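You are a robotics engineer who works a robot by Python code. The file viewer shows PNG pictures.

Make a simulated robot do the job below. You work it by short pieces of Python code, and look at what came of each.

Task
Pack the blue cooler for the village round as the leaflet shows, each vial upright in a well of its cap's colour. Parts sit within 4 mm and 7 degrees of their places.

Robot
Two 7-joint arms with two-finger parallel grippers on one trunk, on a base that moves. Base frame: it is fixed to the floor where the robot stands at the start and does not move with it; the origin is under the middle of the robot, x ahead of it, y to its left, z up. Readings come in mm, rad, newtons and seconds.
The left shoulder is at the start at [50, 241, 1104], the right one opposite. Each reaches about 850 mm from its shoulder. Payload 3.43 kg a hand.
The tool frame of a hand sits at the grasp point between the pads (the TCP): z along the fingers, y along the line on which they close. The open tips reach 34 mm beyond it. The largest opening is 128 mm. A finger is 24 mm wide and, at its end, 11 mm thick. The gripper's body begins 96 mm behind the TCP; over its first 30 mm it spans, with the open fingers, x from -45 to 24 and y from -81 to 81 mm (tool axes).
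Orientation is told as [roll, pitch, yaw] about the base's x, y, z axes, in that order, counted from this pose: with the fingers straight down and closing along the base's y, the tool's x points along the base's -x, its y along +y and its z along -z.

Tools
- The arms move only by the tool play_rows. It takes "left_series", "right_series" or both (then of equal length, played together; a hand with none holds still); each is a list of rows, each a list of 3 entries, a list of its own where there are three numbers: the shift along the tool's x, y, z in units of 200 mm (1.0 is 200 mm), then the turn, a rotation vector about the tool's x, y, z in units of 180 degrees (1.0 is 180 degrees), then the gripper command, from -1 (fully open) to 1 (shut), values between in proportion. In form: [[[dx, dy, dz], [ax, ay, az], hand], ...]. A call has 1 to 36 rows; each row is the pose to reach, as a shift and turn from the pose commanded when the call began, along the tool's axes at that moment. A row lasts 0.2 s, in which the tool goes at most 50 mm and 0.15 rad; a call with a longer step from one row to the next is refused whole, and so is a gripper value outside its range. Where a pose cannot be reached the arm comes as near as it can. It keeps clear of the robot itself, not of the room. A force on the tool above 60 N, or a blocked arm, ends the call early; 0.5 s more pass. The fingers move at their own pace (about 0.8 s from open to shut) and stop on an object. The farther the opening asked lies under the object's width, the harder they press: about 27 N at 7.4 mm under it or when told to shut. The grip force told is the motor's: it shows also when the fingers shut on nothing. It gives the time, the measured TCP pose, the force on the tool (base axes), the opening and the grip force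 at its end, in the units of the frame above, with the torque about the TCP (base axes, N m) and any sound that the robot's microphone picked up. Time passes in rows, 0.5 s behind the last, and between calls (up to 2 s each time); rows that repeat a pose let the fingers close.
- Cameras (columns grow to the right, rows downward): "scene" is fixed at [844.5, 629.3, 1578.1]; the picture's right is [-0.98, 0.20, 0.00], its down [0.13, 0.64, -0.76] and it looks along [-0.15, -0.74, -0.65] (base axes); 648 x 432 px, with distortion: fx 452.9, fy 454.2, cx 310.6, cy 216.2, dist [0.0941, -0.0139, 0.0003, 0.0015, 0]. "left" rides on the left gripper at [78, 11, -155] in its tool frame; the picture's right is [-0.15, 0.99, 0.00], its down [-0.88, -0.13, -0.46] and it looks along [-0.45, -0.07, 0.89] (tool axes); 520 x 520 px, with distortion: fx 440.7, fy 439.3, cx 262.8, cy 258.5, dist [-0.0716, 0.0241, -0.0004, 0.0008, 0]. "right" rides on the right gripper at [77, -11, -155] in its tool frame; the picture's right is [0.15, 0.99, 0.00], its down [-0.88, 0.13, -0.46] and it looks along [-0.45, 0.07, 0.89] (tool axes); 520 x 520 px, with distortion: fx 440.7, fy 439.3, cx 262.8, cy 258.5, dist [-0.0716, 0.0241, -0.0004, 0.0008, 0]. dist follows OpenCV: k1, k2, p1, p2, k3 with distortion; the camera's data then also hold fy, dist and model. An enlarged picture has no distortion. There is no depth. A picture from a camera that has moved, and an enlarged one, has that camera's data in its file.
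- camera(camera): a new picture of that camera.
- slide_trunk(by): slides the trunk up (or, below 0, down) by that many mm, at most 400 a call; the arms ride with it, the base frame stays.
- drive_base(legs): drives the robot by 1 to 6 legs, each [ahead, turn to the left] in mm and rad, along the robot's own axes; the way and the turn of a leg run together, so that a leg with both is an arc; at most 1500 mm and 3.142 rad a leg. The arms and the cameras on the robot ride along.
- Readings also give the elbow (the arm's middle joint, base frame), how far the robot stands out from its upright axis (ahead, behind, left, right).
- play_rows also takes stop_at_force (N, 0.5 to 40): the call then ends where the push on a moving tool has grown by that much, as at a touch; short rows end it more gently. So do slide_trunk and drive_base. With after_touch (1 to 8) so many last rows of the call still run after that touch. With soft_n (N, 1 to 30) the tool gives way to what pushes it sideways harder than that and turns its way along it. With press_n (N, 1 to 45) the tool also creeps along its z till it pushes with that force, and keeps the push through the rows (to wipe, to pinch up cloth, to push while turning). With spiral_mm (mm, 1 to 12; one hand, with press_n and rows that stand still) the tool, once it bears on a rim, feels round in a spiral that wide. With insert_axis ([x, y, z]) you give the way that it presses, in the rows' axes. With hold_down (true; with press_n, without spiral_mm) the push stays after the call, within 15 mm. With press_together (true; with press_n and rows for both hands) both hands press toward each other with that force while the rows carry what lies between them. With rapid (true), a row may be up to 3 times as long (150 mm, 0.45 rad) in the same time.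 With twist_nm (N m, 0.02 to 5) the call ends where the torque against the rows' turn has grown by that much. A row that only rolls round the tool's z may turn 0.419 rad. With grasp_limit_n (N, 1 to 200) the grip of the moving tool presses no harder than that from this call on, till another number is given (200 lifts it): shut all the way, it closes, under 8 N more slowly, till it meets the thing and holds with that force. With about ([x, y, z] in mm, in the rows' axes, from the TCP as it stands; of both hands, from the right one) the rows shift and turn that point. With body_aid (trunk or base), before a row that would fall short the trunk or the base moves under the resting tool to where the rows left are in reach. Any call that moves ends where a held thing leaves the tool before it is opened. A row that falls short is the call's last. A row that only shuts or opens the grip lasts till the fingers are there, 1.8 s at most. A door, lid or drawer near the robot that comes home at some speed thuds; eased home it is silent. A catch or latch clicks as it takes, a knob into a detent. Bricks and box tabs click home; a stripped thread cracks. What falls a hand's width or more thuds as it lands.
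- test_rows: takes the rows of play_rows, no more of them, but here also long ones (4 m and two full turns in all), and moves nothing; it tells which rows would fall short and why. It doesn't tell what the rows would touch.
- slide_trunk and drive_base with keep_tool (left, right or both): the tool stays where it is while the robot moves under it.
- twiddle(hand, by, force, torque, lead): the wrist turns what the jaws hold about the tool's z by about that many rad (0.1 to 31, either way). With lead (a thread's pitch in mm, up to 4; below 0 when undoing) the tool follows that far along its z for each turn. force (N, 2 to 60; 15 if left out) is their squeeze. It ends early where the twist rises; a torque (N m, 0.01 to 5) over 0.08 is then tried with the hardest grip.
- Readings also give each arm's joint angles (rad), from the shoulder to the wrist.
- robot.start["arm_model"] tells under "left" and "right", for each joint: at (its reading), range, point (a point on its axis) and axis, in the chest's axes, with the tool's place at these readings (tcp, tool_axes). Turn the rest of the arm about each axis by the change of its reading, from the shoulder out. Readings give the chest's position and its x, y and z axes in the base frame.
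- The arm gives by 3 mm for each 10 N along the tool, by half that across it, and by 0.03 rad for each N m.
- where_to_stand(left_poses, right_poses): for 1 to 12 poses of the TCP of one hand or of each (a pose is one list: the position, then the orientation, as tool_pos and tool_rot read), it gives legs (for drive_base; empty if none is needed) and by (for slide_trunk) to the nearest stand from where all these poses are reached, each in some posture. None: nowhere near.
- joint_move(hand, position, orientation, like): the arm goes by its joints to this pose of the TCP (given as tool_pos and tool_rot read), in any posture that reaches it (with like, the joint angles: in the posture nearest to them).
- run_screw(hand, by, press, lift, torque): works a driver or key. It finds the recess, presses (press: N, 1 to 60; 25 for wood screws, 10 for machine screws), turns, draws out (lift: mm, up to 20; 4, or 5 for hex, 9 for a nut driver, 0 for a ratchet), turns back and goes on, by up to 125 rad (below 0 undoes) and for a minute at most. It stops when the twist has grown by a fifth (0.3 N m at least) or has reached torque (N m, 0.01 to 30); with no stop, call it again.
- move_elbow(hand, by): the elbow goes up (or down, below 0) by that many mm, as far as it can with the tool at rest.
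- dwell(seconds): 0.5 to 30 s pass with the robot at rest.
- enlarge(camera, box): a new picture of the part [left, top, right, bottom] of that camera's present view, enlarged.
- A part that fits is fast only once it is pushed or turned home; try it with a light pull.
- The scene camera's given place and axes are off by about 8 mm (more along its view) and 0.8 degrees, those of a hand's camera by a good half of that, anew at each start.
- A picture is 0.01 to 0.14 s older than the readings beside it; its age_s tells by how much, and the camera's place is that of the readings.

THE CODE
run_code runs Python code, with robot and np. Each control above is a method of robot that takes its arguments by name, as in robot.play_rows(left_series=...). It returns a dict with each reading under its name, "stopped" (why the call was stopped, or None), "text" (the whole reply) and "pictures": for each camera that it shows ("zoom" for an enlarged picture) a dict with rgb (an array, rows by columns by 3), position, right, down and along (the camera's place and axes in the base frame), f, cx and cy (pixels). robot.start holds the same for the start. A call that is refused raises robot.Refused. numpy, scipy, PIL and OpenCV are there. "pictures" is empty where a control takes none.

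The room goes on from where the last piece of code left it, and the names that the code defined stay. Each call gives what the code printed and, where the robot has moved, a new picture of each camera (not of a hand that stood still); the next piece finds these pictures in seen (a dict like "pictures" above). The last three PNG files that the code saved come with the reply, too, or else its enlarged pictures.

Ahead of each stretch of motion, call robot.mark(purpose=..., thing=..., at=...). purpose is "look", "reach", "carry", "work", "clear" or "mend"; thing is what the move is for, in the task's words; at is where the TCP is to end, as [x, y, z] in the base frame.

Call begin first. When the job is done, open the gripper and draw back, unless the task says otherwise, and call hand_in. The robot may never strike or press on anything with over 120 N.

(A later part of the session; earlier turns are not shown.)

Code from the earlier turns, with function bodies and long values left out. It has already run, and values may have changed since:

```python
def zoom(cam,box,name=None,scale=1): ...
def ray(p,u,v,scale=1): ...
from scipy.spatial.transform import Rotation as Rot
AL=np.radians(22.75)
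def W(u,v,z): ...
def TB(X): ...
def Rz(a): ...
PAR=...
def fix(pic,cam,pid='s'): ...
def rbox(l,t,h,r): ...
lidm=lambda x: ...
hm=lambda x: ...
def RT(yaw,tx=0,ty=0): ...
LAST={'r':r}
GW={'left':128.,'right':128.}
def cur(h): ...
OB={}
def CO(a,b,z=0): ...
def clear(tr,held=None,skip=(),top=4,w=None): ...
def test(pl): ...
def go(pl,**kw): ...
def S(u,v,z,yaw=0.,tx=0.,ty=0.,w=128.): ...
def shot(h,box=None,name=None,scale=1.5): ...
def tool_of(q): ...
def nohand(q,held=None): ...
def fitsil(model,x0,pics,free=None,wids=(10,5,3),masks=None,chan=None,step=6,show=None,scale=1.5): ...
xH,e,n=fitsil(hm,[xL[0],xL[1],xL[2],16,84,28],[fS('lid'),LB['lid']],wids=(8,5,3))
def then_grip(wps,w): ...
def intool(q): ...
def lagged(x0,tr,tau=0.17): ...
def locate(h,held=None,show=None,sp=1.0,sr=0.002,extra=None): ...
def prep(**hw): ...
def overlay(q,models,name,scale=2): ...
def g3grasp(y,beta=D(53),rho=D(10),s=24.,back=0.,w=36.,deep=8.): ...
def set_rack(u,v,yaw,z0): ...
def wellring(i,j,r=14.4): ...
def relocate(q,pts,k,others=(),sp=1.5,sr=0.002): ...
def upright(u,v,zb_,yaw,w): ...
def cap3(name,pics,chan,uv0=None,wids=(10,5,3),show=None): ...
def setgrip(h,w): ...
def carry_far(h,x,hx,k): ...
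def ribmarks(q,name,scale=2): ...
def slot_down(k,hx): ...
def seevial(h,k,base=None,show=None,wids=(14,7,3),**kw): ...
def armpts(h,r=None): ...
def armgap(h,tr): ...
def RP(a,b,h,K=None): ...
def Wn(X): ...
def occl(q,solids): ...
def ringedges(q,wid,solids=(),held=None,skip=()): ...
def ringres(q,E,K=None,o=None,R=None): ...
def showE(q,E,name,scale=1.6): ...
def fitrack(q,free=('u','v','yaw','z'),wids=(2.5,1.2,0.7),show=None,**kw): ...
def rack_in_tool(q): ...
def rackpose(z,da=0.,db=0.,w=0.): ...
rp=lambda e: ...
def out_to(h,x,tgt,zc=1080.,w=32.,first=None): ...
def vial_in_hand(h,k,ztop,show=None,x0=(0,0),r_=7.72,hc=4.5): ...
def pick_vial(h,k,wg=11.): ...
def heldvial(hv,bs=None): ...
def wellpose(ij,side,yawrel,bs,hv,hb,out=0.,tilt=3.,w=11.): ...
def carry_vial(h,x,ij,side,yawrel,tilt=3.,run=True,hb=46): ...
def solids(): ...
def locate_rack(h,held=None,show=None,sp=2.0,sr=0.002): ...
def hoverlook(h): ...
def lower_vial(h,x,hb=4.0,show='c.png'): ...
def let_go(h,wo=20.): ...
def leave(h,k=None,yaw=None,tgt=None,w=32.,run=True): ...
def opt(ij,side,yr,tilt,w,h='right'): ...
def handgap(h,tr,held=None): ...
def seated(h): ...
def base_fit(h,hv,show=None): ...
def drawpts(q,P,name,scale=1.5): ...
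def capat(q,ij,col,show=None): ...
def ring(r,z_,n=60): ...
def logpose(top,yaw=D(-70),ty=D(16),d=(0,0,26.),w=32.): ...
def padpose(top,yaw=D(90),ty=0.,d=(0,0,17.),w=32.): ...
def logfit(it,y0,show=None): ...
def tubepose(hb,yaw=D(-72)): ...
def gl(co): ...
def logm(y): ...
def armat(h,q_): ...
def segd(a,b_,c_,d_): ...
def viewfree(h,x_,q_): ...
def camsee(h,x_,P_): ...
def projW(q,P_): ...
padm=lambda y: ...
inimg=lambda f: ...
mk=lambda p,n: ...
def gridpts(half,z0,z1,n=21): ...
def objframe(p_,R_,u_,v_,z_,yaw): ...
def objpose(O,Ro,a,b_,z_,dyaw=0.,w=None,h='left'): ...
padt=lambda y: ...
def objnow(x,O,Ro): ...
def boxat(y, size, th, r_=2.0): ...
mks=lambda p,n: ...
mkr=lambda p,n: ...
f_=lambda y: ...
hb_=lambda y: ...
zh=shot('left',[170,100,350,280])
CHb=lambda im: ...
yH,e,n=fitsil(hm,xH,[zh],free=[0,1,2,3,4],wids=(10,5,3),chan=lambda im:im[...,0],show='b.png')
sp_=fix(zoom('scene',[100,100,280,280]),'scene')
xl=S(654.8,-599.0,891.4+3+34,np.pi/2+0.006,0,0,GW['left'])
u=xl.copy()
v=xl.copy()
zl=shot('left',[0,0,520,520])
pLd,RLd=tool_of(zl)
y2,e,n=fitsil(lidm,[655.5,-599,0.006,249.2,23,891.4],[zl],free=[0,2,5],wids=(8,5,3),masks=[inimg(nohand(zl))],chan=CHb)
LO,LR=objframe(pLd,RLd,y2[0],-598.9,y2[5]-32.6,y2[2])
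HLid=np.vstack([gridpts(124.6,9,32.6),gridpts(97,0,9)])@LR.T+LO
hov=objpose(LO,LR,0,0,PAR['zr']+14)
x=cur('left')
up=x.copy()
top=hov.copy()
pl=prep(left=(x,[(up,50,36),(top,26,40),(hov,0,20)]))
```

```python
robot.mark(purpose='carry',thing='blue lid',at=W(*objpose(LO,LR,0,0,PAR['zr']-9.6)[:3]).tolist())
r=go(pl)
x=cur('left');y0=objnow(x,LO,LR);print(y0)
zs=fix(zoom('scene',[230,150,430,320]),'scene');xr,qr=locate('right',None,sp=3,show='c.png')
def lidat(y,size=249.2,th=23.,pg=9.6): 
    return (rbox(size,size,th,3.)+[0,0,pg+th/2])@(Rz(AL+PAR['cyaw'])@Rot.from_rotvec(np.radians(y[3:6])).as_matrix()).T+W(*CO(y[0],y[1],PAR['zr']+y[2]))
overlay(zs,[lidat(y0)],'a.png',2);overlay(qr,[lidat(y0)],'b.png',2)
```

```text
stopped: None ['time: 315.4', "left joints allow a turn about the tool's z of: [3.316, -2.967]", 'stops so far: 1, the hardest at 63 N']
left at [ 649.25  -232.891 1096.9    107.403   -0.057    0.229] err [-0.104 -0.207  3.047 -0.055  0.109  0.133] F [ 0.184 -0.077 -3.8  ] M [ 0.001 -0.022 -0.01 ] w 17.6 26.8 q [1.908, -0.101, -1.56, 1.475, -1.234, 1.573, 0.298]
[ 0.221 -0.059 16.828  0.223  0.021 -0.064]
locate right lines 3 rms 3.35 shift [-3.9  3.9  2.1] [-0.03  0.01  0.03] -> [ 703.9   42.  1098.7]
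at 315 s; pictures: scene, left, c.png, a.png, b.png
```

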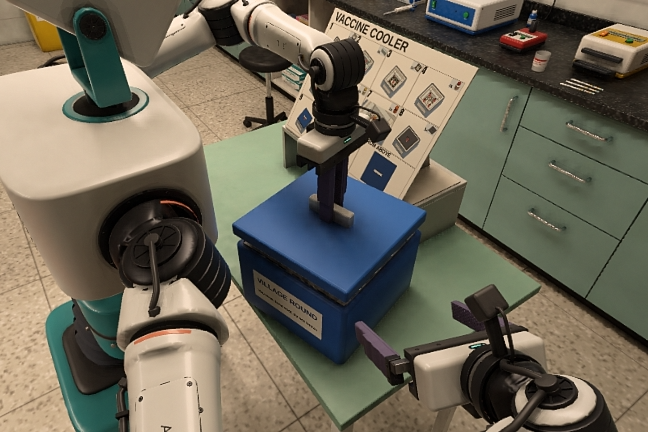

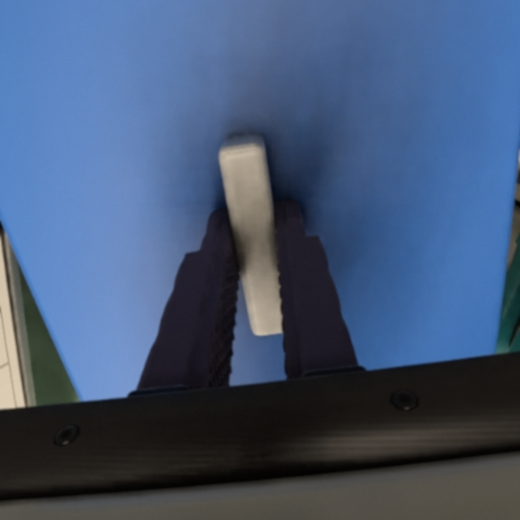

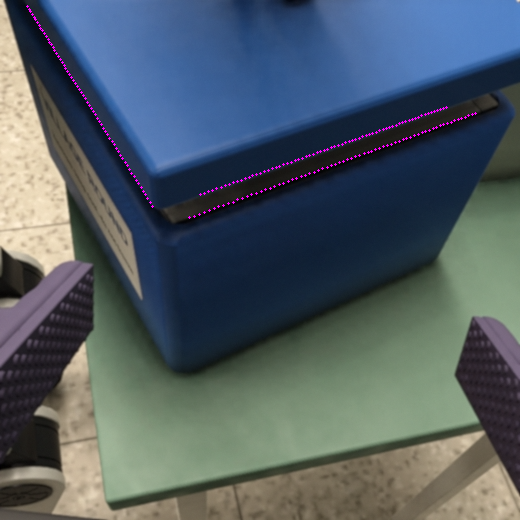

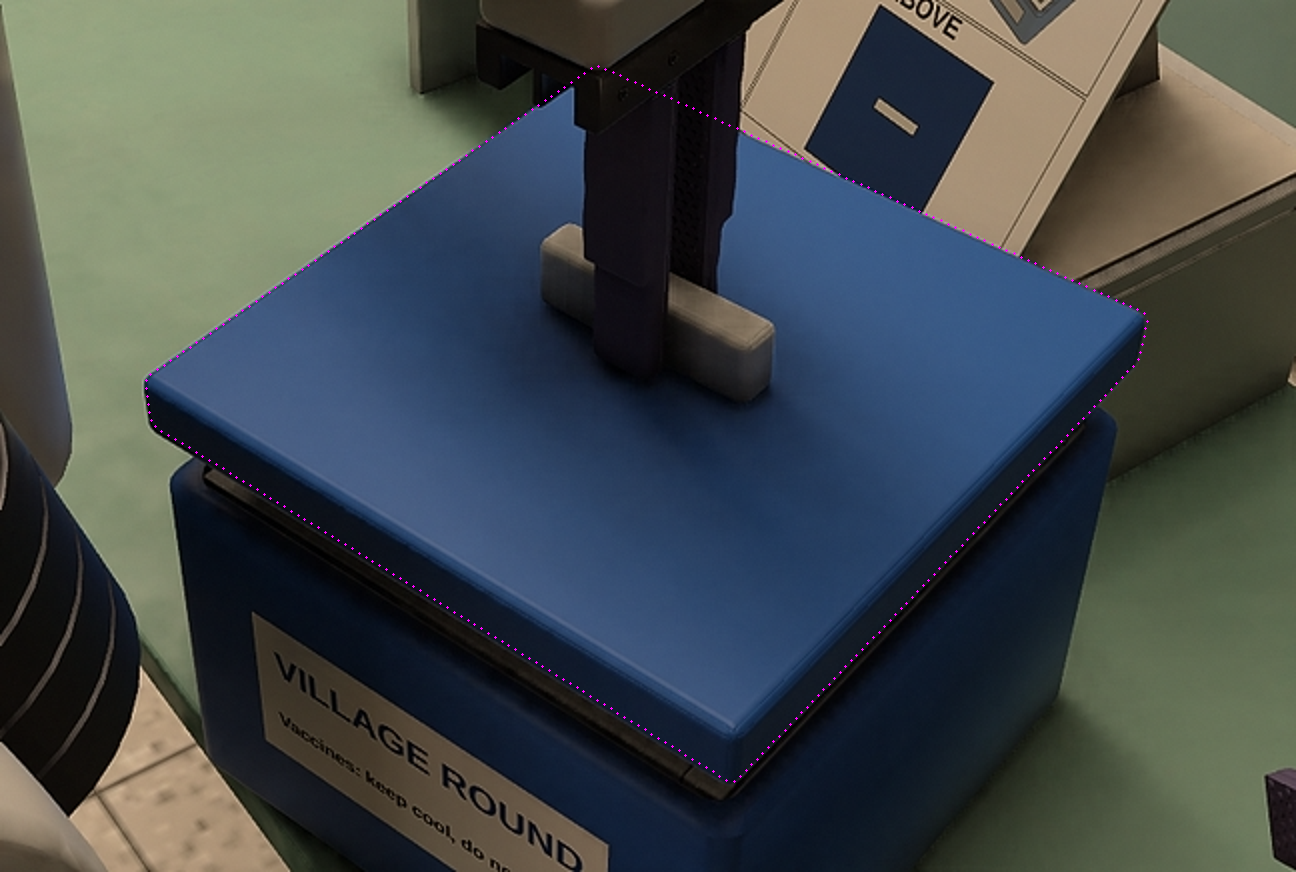

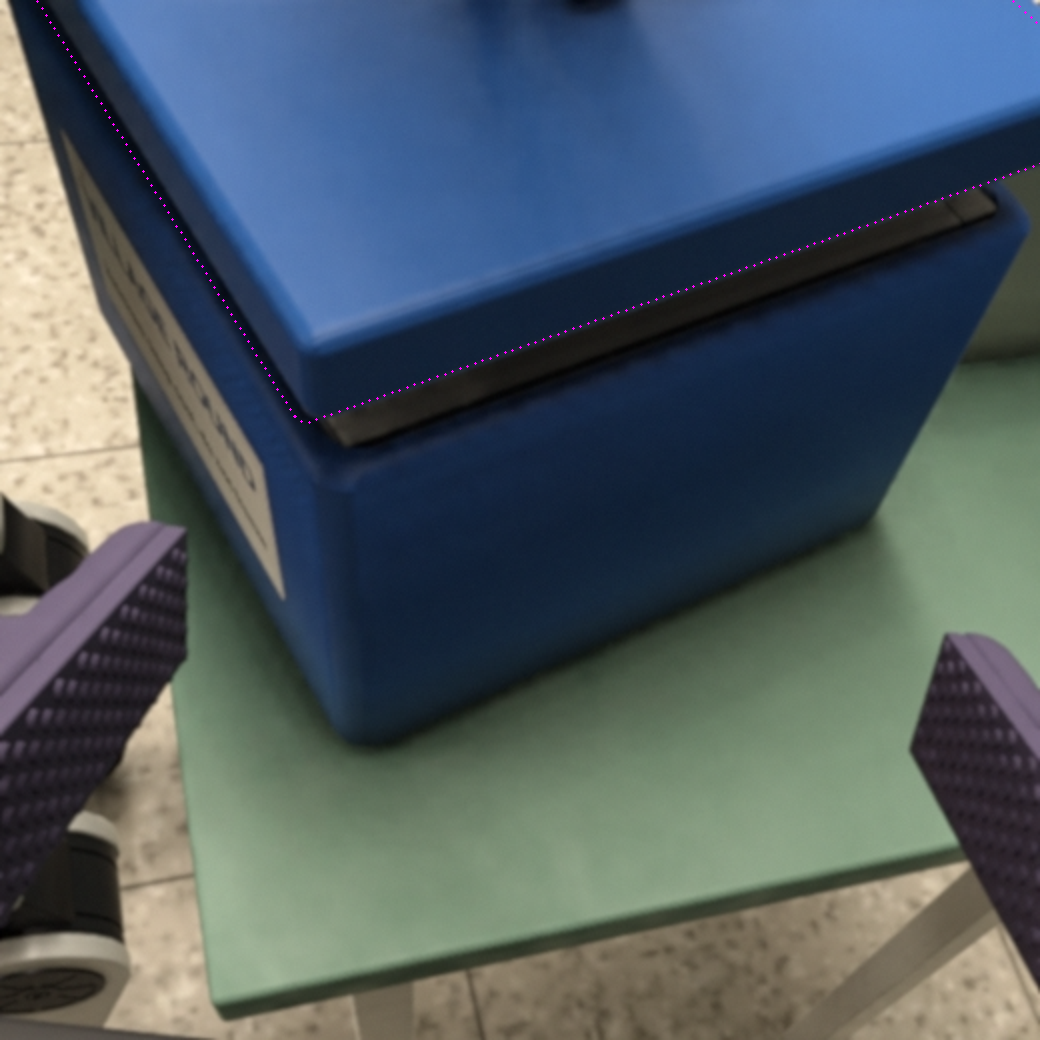

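```python
x0r=cur('right');qr=shot('right',[0,0,520,520]);qr['position']=qr['position']+W(*(np.array([707.0,39.6,1094.2])-x0r[:3]))-W(0,0,0)
print(x0r[:3],W(0,0,0))
drawpts(qr,np.array([CO(a,b_,PAR['zr']) for a,b_ in [(113.1,s) for s in np.linspace(-113,113,40)]+[(s,113.1) for s in np.linspace(-113.1,113.1,40)]]),'b.png',2)
mks=lambda p,n:((p[:,0]<255)|(p[:,0]>385)|(p[:,1]>200))&(p.min(1)>5)
mkr=lambda p,n:(p.min(1)>5)&(p[:,0]<514)
f_=lambda y:lidat(y[:6],y[6],y[7],32.6-y[7])
for pics_,mk_,fr in (([zs],[mks],[0,1,2,5]),([zs],[mks],[0,1,2,3,4,5,7]),([zs,qr],[mks,mkr],[0,1,2,5,6,7]),([zs,qr],[mks,mkr],[0,1,2,3,4,5,6,7])):
    y_,e,n=fitsil(f_,np.r_[y0,249.2,23],pics_,free=fr,wids=(4,3,2),masks=mk_,step=4,show='a.png',scale=1.3,chan=CHb);print(y_,e,n)
```

```text
[ 707.733   38.052 1096.629] [0. 0. 0.]
[  2.707   0.803  18.142   0.223   0.021  -0.013 249.2    23.   ] 0.009391480094464555 276
[  0.672  -0.527  16.663   0.272  -0.119  -0.005 249.2    24.871] 0.010631425222420887 274
[  0.491  -0.691  16.222   0.223   0.021  -0.018 249.515  24.193] 0.007475340366497107 382
[  0.804  -0.485  16.66    0.198  -0.059   0.027 249.21   24.518] 0.026027420603085716 382
at 315 s; pictures: b.png, a.png
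```

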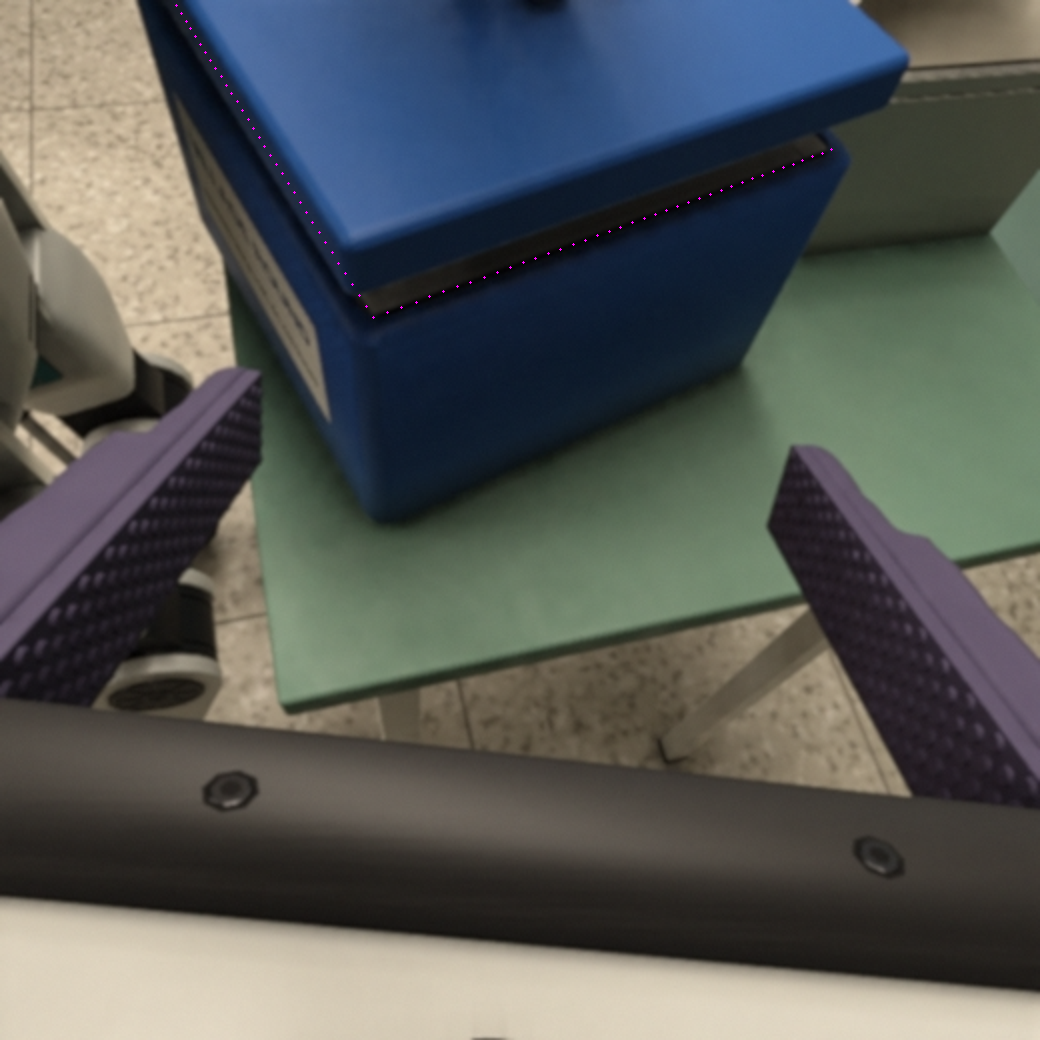

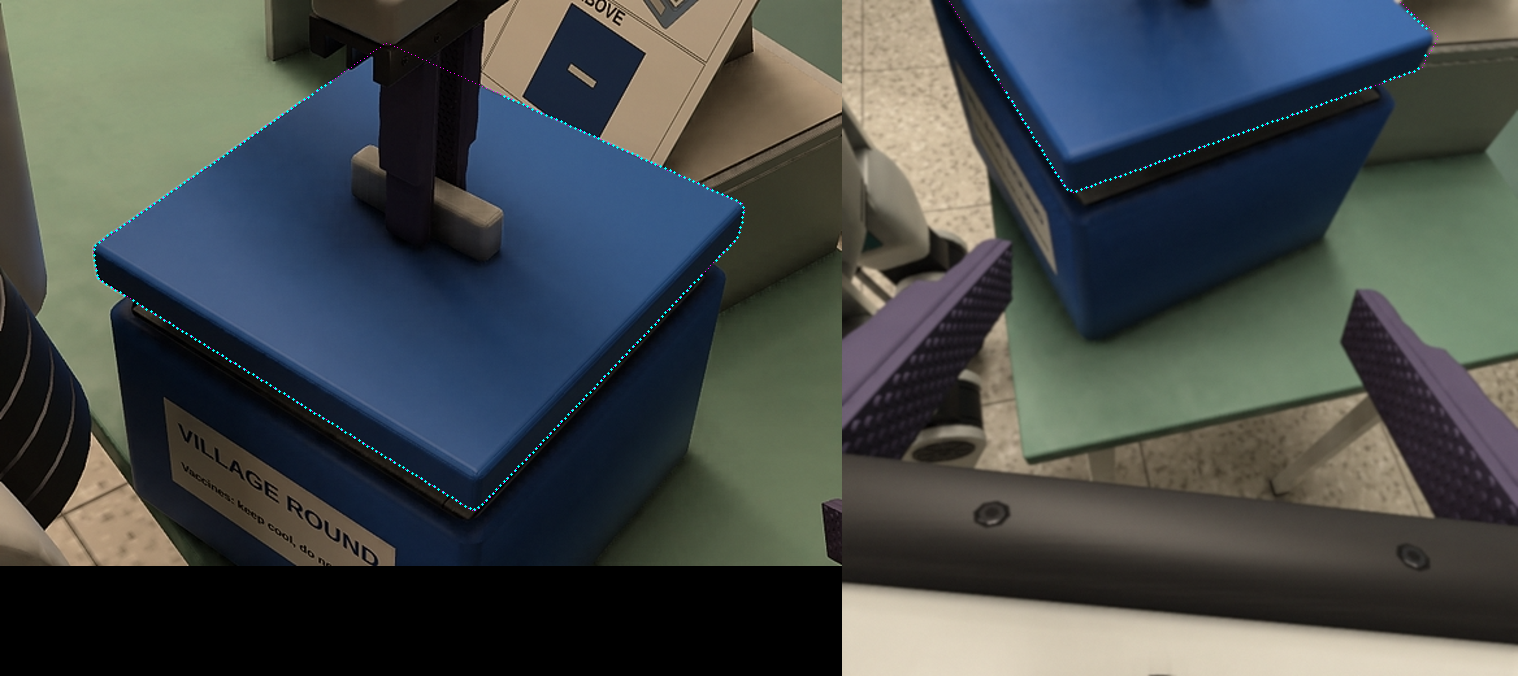

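```python
yv=np.array([0.65,-0.55,16.5]);x=cur('left');yn=objnow(x,LO,LR);x[:3]+=CO(yv[0],yv[1],yv[2])-CO(yn[0],yn[1],yn[2]);BIAS=x[:3]-cur('left')[:3];print(objnow(x,LO,LR),BIAS)
zr_=PAR['zr']
pl=prep(left=(x,[(objpose(LO,LR,0,0,zr_+7),2,6),(objpose(LO,LR,0,0,zr_+1),1,4),(objpose(LO,LR,0,0,zr_-10.5),0,3)]));test(pl)
r=go(pl,stop_at_force=6)
x=cur('left');x[:3]+=BIAS;y0=objnow(x,LO,LR);print(y0)
zs=fix(zoom('scene',[230,150,430,320],'a.png',2),'scene');zr2=shot('right',[60,0,460,200],'b.png',2)
```

```text
[ 0.65  -0.55  16.5    0.223  0.021 -0.064] [ 0.555 -0.342 -0.328]
rows 8 | every row is in reach
stopped: stopped in row 8 (left hand): the force on the tool changed by as much as was asked; the commanded pose now lies on the row's line, as far along as the tool got ['time: 317.6', "left joints allow a turn about the tool's z of: [3.316, -2.793]", 'stops so far: 1, the hardest at 63 N', "stopped in row 8 (left hand): the force on the tool changed by as much as was asked; the commanded pose now lies on the row's line, as far along as the tool got"]
left at [ 648.119 -232.742 1073.8    107.288   -0.115    0.115] err [-1.235 -0.058  4.447 -0.17   0.052  0.019] F [ 0.101  0.5   -0.4  ] M [-0.319 -0.115 -0.03 ] w 17.6 27.2 q [1.874, -0.106, -1.593, 1.489, -1.264, 1.541, 0.305]
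[-0.098  0.575 -6.187  0.046  0.02  -0.196]
at 318 s; pictures: scene, left, a.png, b.png
```

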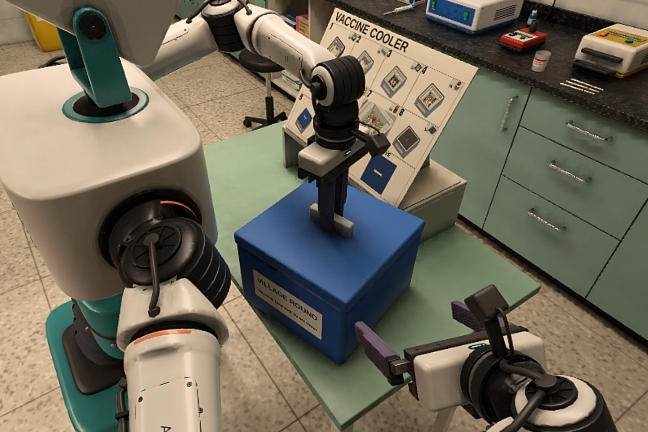

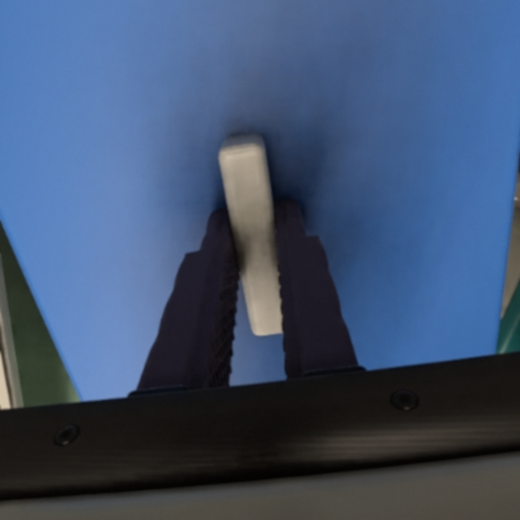

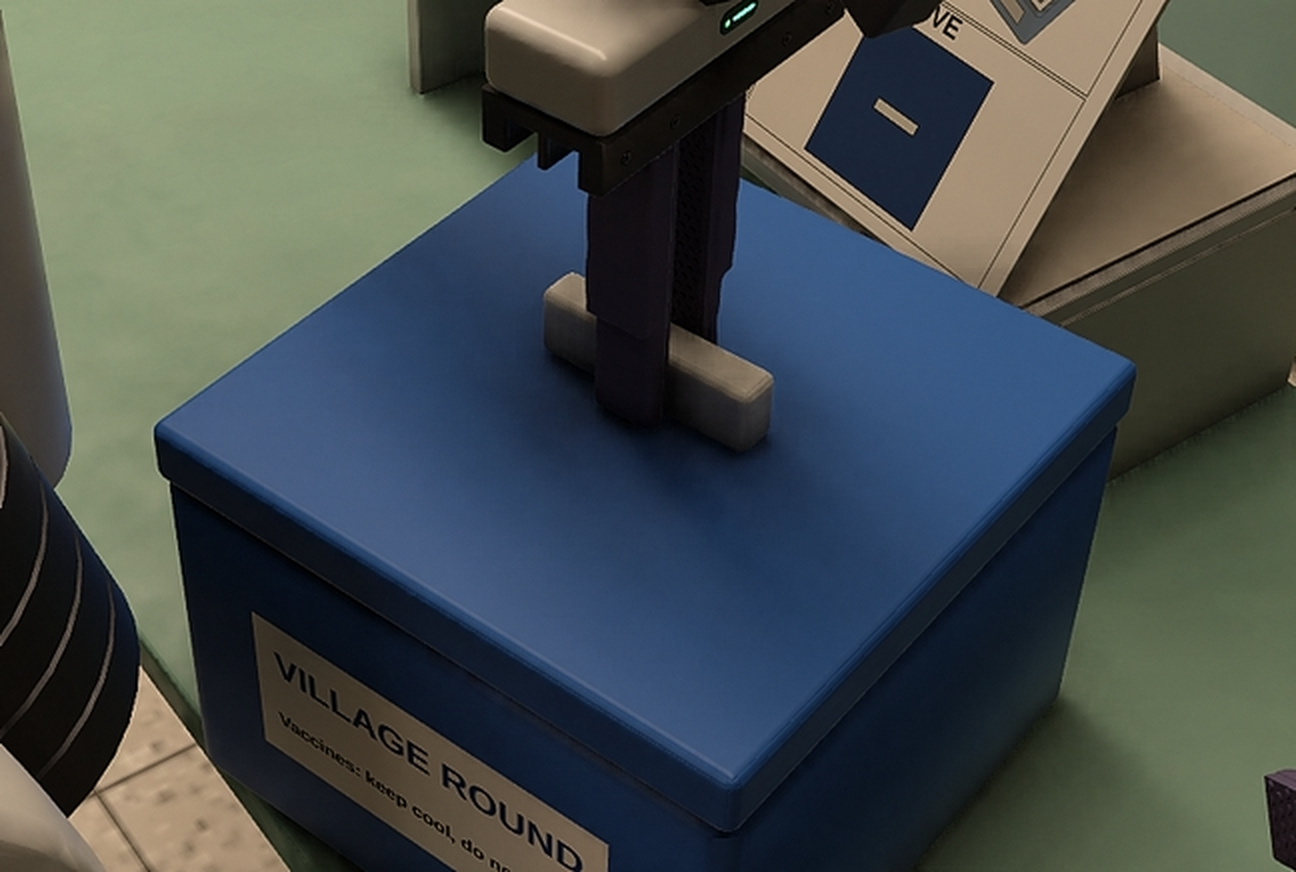

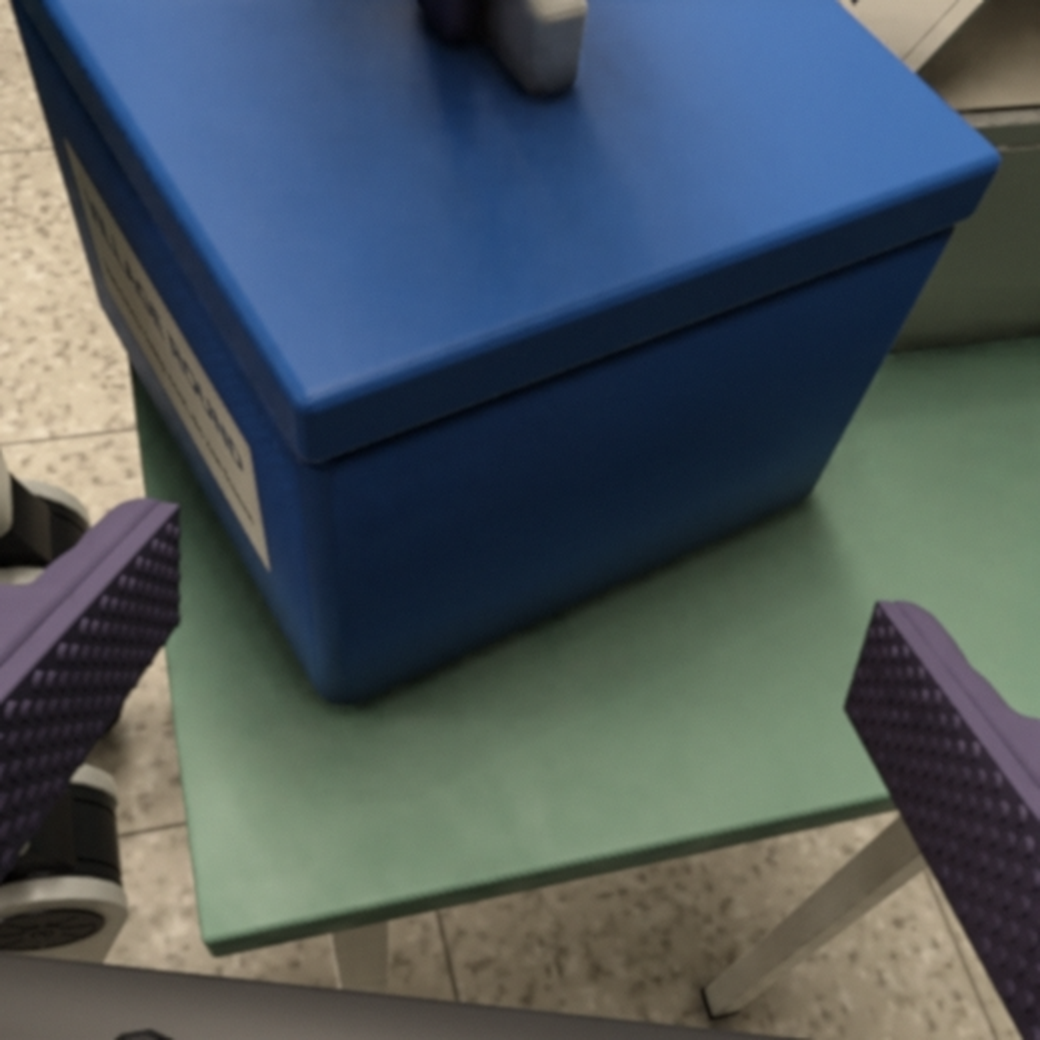

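```python
robot.mark(purpose='work',thing='blue lid',at=W(*objpose(LO,LR,0,0,zr_-8.1)[:3]).tolist())
r=robot.play_rows(left_series=[[[0,0,0],[0,0,0],1.0]]*7,press_n=20);LAST['r']=r
print(r['stopped']);print('\n'.join(l for l in r['text'].split('\n') if not l.startswith(('right','chest','robot x','stands'))))
x=cur('left');x[:3]+=BIAS;y0=objnow(x,LO,LR);print(y0,'F',TB(r['left_contact_force']),'M',TB(r['left_moment']))
zs=fix(zoom('scene',[225,160,435,320]),'scene')
f_=lambda y:lidat(y[:6],249.2,24.5,8.1)
mks=lambda p,n:((p[:,0]<255)|(p[:,0]>385))&(n[:,1]<0.3)&(p.min(1)>5)
y_,e,n=fitsil(f_,y0,[zs],free=[0,1,2,5],wids=(4,3,2),masks=[mks],step=4,show='a.png',scale=2,chan=CHb);print(y_,e,n)
```

```text
None
time: 319.1
left_tool_pos: [687.7, 36.0, 1073.8]
left_tool_rot: [0.002, 0.002, -0.872]
left_contact_force: [0.1, -1.7, 14.2]
left_mean force: [0.15, -1.09, 13.66]
left_moment: [-0.14, -0.1, -0.06]
left_grip_width: 17.6
left_grasp_force: 27.1
left_joint angles: [1.873, -0.108, -1.593, 1.484, -1.265, 1.541, 0.302]
left_elbow: [821.7, -235.3, 1312.9]
left joints allow a turn about the tool's z of: [3.316, -2.793]
trunk travel left (down, up): [-393.0, 8.0]
stops so far: 1, the hardest at 63 N
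[-0.137  0.625 -6.187  0.048  0.036 -0.203] F [-0.565 -1.606 14.2  ] M [-0.168 -0.038 -0.06 ]
[-0.184 -0.285 -5.908  0.048  0.036 -0.15 ] 0.010248361158502917 127
at 319 s; pictures: scene, a.png
```

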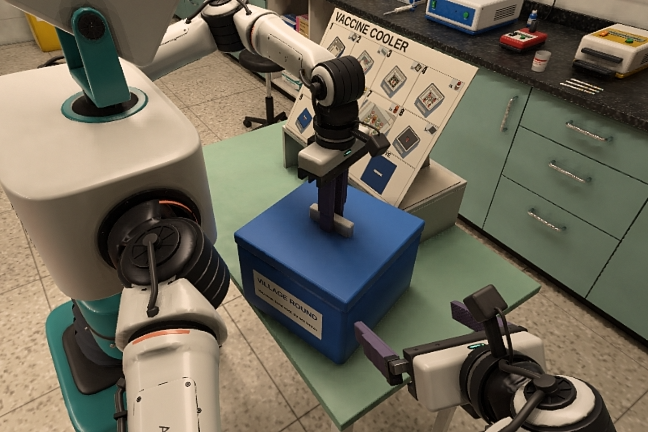

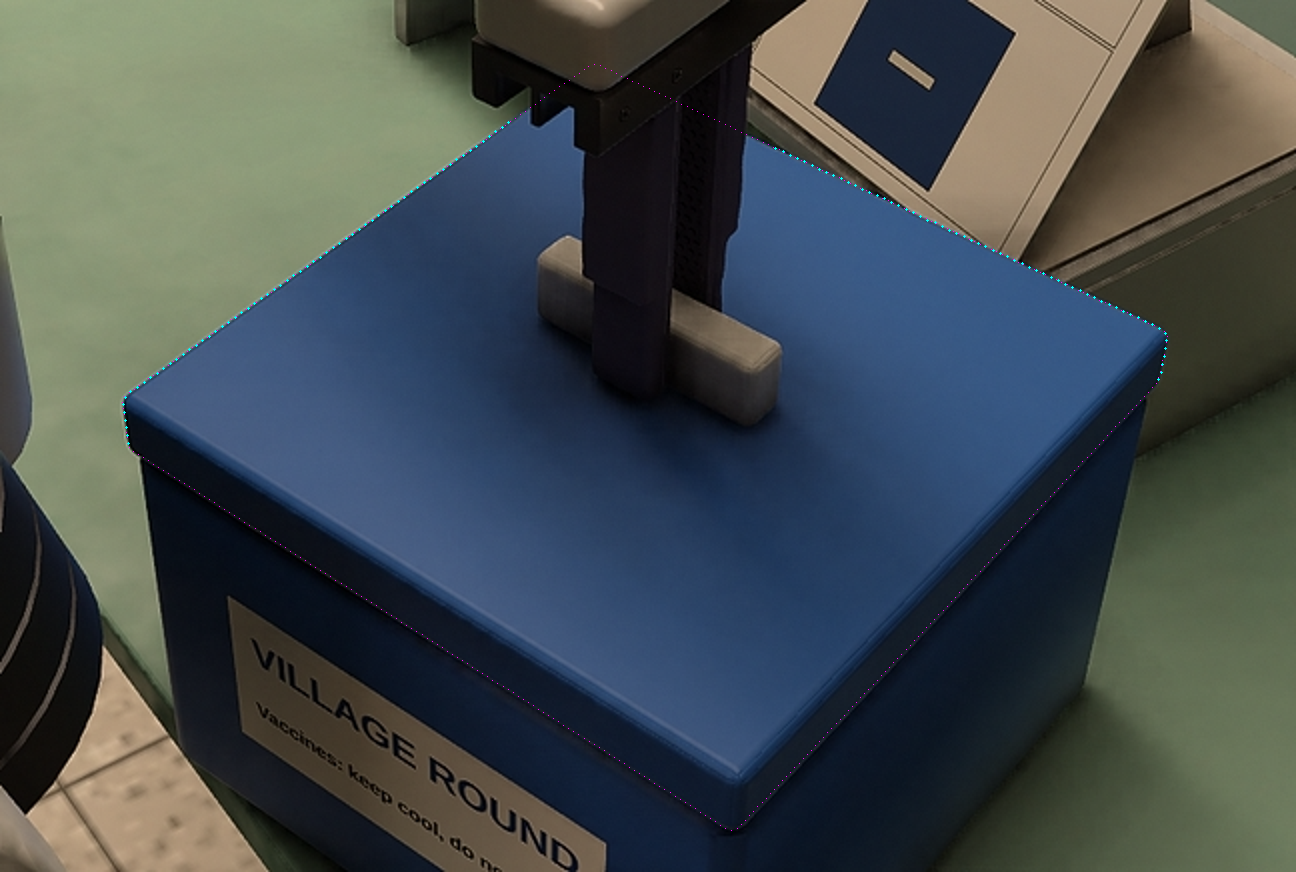

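```python
r=robot.play_rows(left_series=[[[0,0,0],[0,0,0],1.0]]*8,press_n=38);LAST['r']=r
print(r['stopped']);print('\n'.join(l for l in r['text'].split('\n') if not l.startswith(('right','chest','robot x','stands'))))
x=cur('left');x[:3]+=BIAS;y0=objnow(x,LO,LR);print(y0,'F',TB(r['left_contact_force']),'M',TB(r['left_moment']))
zs=fix(zoom('scene',[225,160,435,320]),'scene')
y_,e,n=fitsil(f_,y0,[zs],free=[0,1,2,5],wids=(4,3,2),masks=[mks],step=4,chan=CHb);print(y_,e,n)
zoom('scene',[228,222,268,262],'a.png',1.2);zoom('scene',[398,208,438,248],'b.png',1.2);shot('right',[380,40,470,130],'c.png',1.4)
```

```text
None
time: 320.9
left_tool_pos: [687.3, 36.6, 1071.9]
left_tool_rot: [0.0, 0.009, -0.874]
left_contact_force: [-0.5, -2.3, 34.3]
left_mean force: [0.11, -2.15, 30.86]
left_moment: [-0.07, -0.16, -0.12]
left_grip_width: 17.6
left_grasp_force: 26.6
left_joint angles: [1.868, -0.103, -1.595, 1.492, -1.274, 1.531, 0.304]
left_elbow: [819.7, -236.8, 1308.5]
left joints allow a turn about the tool's z of: [3.316, -2.793]
trunk travel left (down, up): [-393.0, 8.0]
stops so far: 1, the hardest at 63 N
[-0.429  1.428 -8.391  0.525  0.133 -0.266] F [-1.351 -1.928 34.3  ] M [-0.126 -0.12  -0.12 ]
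[-1.191 -1.821 -7.207  0.525  0.133 -0.436] 0.2299467408934106 126
at 321 s; pictures: scene, a.png, b.png, c.png
```

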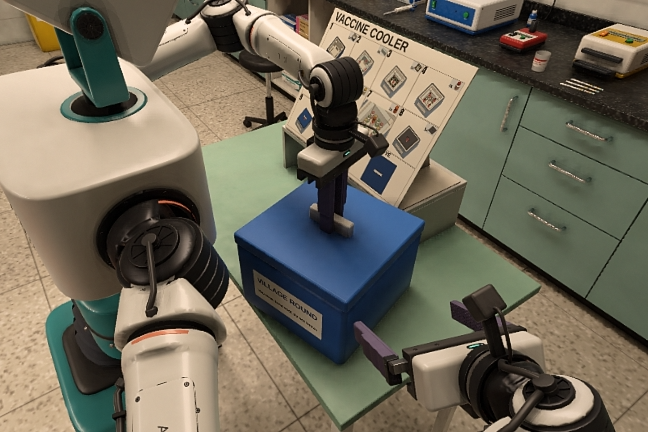

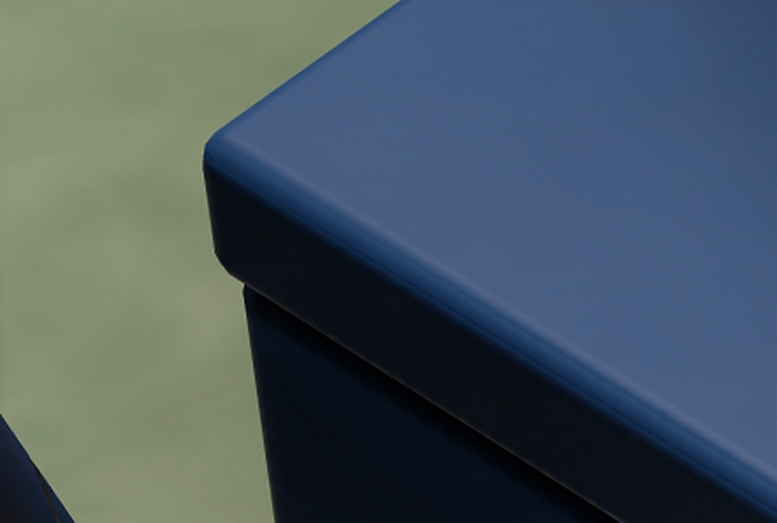

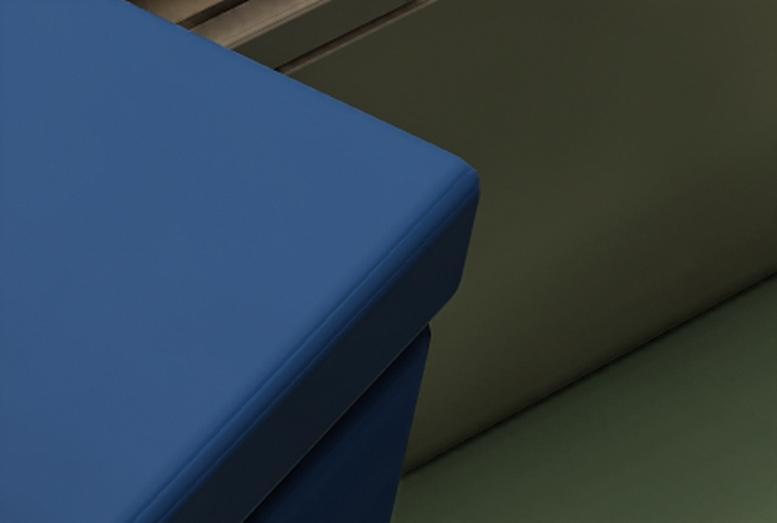

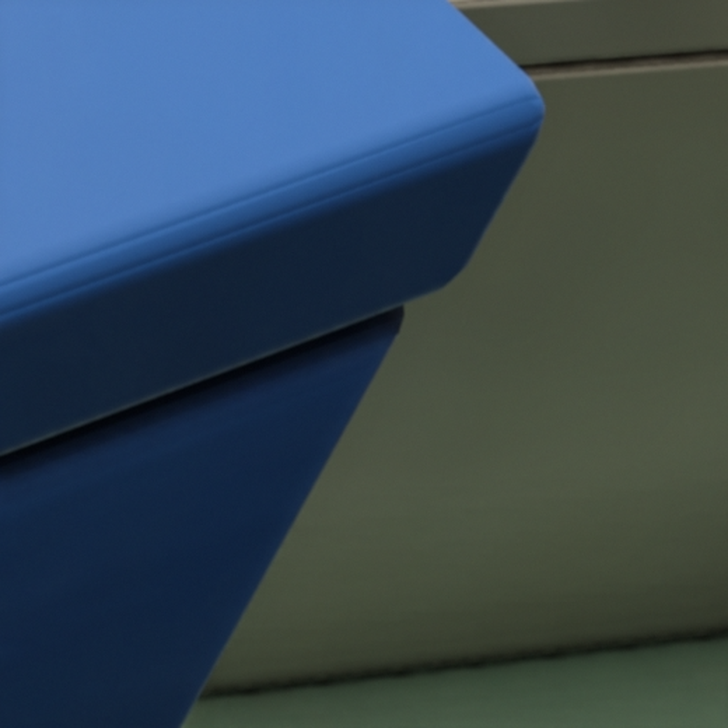

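```python
for fr in ([0,1,2,5],[0,1,2,3,4,5]):
    y_,e,n=fitsil(f_,[-0.18,-0.28,-5.9,0.048,0.036,-0.15],[zs],free=fr,wids=(4,3,2),masks=[mks],step=4,chan=CHb);print(y_,e,n)
x=cur('left');zl2=shot('left',[0,0,520,520]);it=intool(zl2)
lt=lambda y:(lidm(y)-pLd)@RLd
y3,e,n=fitsil(lt,y2,[it],free=[0,2,5],wids=(8,5,3),masks=[inimg(nohand(zl2))],chan=CHb,show='a.png');print('lid in hand',y3,y2,e,n)
```

```text
[-0.186 -0.288 -6.009  0.048  0.036 -0.159] 0.011501890837024575 127
[-0.006  0.071 -5.676 -0.045 -0.109  0.01 ] 0.006816671579571221 127
lid in hand [ 656.321 -599.       0.006  249.2     23.     894.133] [ 655.986 -599.       0.005  249.2     23.     891.454] 0.20883867423846425 53
at 321 s; pictures: a.png
```

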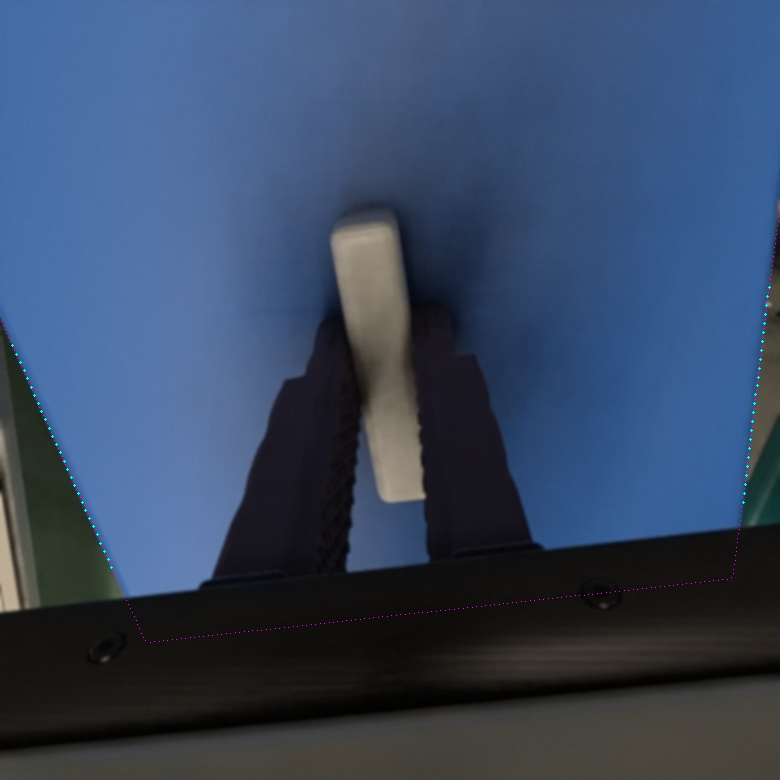

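```python
r_=robot.camera(camera='left'); print([k_ for k_ in r_.keys()]); print(r_['text'][:900])
```

```text
['stopped', 'text', 'taken', 'pictures']
taken
at 321 s; pictures: none, as the robot has not moved
```

```python
r=robot.play_rows(left_series=[[[0,0,-d/200],[0,0,0],1.0] for d in (1.5,3.,3.)]);LAST['r']=r
print(r['stopped']);print('\n'.join(l for l in r['text'].split('\n') if not l.startswith(('right','chest','robot x','stands'))))
zs=fix(zoom('scene',[225,160,435,320]),'scene')
y_,e,n=fitsil(f_,[-0.18,-0.28,-5.9,0.048,0.036,-0.15],[zs],free=[0,1,2,3,4,5],wids=(5,3,2),masks=[mks],step=4,chan=CHb);print(y_,e,n)
```

```text
None
time: 321.6
left_tool_pos: [687.3, 36.6, 1071.9]
left_tool_rot: [0.0, 0.009, -0.874]
left_contact_force: [2.3, -2.5, 27.2]
left_moment: [0.05, -0.08, -0.1]
left_grip_width: 17.6
left_grasp_force: 26.2
left_joint angles: [1.868, -0.103, -1.595, 1.492, -1.274, 1.531, 0.304]
left_elbow: [819.1, -237.8, 1311.9]
left joints allow a turn about the tool's z of: [3.316, -2.793]
trunk travel left (down, up): [-393.0, 8.0]
stops so far: 1, the hardest at 63 N
[-0.158 -0.04  -5.828 -0.055 -0.095  0.009] 0.005703103237976848 127
at 322 s; pictures: scene, 783_zoom.png
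```

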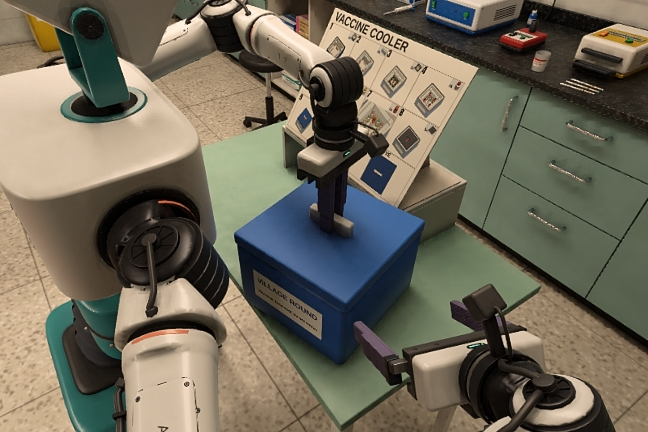

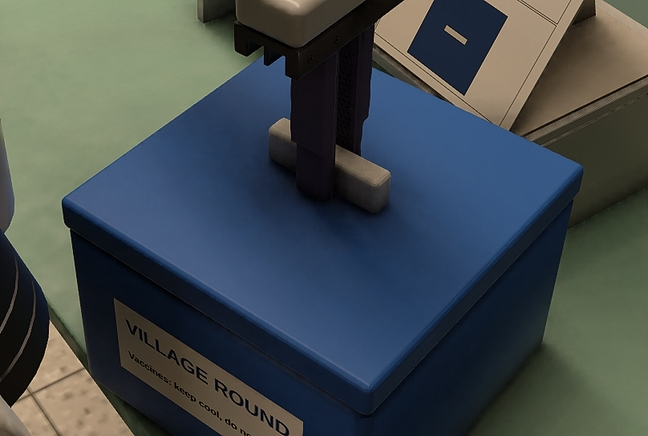

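```python
r=robot.play_rows(left_series=[[[0,0,-d/200],[0,0,0],1.0] for d in (5.,9.,12.,12.)]);LAST['r']=r
print(r['stopped']);print('\n'.join(l for l in r['text'].split('\n') if not l.startswith(('right','chest','robot x','stands'))))
zs=fix(zoom('scene',[225,160,435,320]),'scene')
y_,e,n=fitsil(f_,[-0.18,-0.28,-5.,0.048,0.036,-0.15],[zs],free=[0,1,2,3,4,5],wids=(6,3,2),masks=[mks],step=4,chan=CHb);print(y_,e,n)
```

```text
None
time: 322.5
left_tool_pos: [687.3, 36.6, 1071.9]
left_tool_rot: [0.0, 0.009, -0.874]
left_contact_force: [-1.0, 1.0, 2.3]
left_moment: [0.22, 0.18, -0.06]
left_grip_width: 17.6
left_grasp_force: 27.2
left_joint angles: [1.871, -0.099, -1.593, 1.501, -1.272, 1.531, 0.311]
left_elbow: [821.7, -234.0, 1311.9]
left joints allow a turn about the tool's z of: [3.316, -2.793]
trunk travel left (down, up): [-393.0, 8.0]
stops so far: 1, the hardest at 63 N
[-0.109  0.021 -5.779 -0.072 -0.107  0.045] 0.0033169941872301933 127
at 323 s; pictures: scene, 786_zoom.png
```

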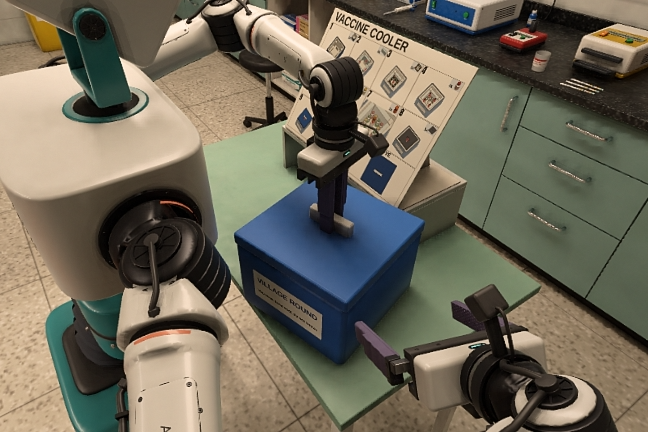

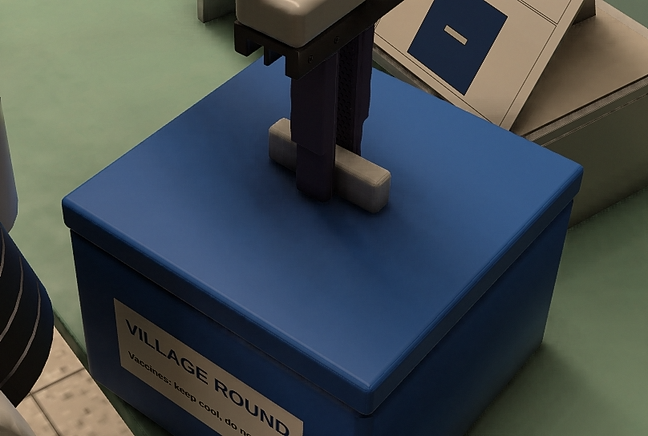

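```python
r=robot.play_rows(left_series=[[[0,0,-d/200],[0,0,0],1.0] for d in (2.5,5.,5.,5.)]);LAST['r']=r
print(r['stopped']);print('\n'.join(l for l in r['text'].split('\n') if not l.startswith(('right','chest','robot x','stands'))))
zs=fix(zoom('scene',[225,160,435,320]),'scene')
y_,e,n=fitsil(f_,[-0.18,-0.28,-5.,0.048,0.036,-0.15],[zs],free=[0,1,2,3,4,5],wids=(6,3,2),masks=[mks],step=4,chan=CHb);print(y_,e,n)
```

```text
None
time: 323.4
left_tool_pos: [686.7, 36.8, 1074.4]
left_tool_rot: [0.004, 0.0, -0.87]
left_contact_force: [-0.9, -0.2, -3.9]
left_mean force: [0.12, -0.16, -3.25]
left_moment: [0.02, 0.01, 0.02]
left_grip_width: 17.6
left_grasp_force: 26.7
left_joint angles: [1.874, -0.106, -1.592, 1.485, -1.264, 1.545, 0.304]
left_elbow: [821.4, -233.3, 1310.2]
left joints allow a turn about the tool's z of: [3.316, -2.967]
trunk travel left (down, up): [-393.0, 8.0]
stops so far: 1, the hardest at 63 N
[-0.811 -1.023 -3.106 -0.68  -0.262  0.101] 0.010355455884251796 127
at 323 s; pictures: scene, 789_zoom.png
```

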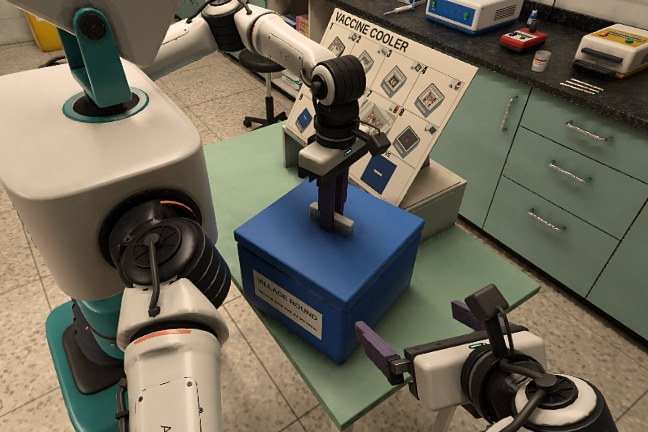

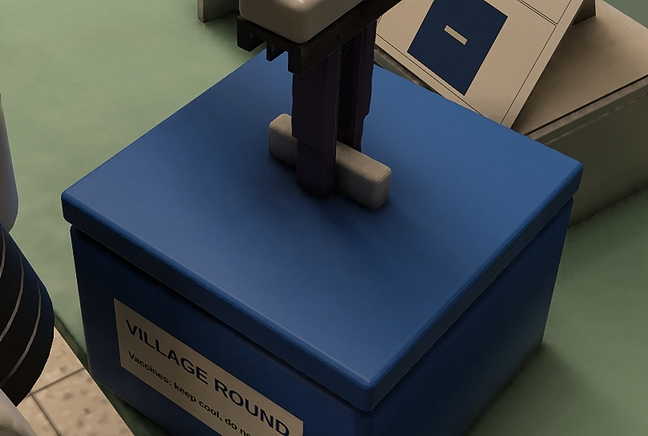

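```python
yv=np.array([-0.75,-1.0,-3.2,-0.61,-0.16,0.06]);x=cur('left');x[:3]+=BIAS
Rw=RT(*x[3:6]);LO=(W(*CO(yv[0],yv[1],zr_+yv[2]))-W(*x[:3]))@Rw;LR=Rw.T@Rz(AL+PAR['cyaw'])@Rot.from_rotvec(np.radians(yv[3:])).as_matrix();print(objnow(x,LO,LR),LO)
robot.mark(purpose='work',thing='blue lid',at=W(*objpose(LO,LR,0,0,zr_-6)[:3]).tolist())
tr=np.array([objpose(LO,LR,-0.3,-0.4,zr_+2),objpose(LO,LR,0,0,zr_+7),objpose(LO,LR,0,0,zr_+7),objpose(LO,LR,0,0,zr_+3),objpose(LO,LR,0,0,zr_-1),objpose(LO,LR,0,0,zr_-5),objpose(LO,LR,0,0,zr_-8)])
pl={'left':(x,tr)};r=go(pl,stop_at_force=8)
x=cur('left');x[:3]+=BIAS;y0=objnow(x,LO,LR);print(y0)
zs=fix(zoom('scene',[225,160,435,320]),'scene')
y_,e,n=fitsil(f_,y0,[zs],free=[0,1,2,3,4,5],wids=(6,3,2),masks=[mks],step=4,chan=CHb);print(y_,e,n)
```

```text
[-0.75 -1.   -3.2  -0.61 -0.16  0.06] [-1.912 -0.617 67.824]
stopped: None ['time: 325.2', "left joints allow a turn about the tool's z of: [3.316, -2.793]", 'stops so far: 1, the hardest at 63 N']
left at [ 648.589 -232.397 1073.     107.288    0.057    0.63 ] err [-0.597 -1.034  3.92   0.01   0.084 -0.067] F [ 0.5   -0.101  1.   ] M [ 0.041 -0.082 -0.01 ] w 17.6 26.7 q [1.869, -0.101, -1.593, 1.499, -1.274, 1.531, 0.311]
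[ 0.021 -1.614 -5.519 -0.061  0.008  0.016]
[ 0.487  0.476 -5.628 -0.078 -0.096  0.121] 0.002286153843328975 127
at 325 s; pictures: scene, 794_zoom.png
```

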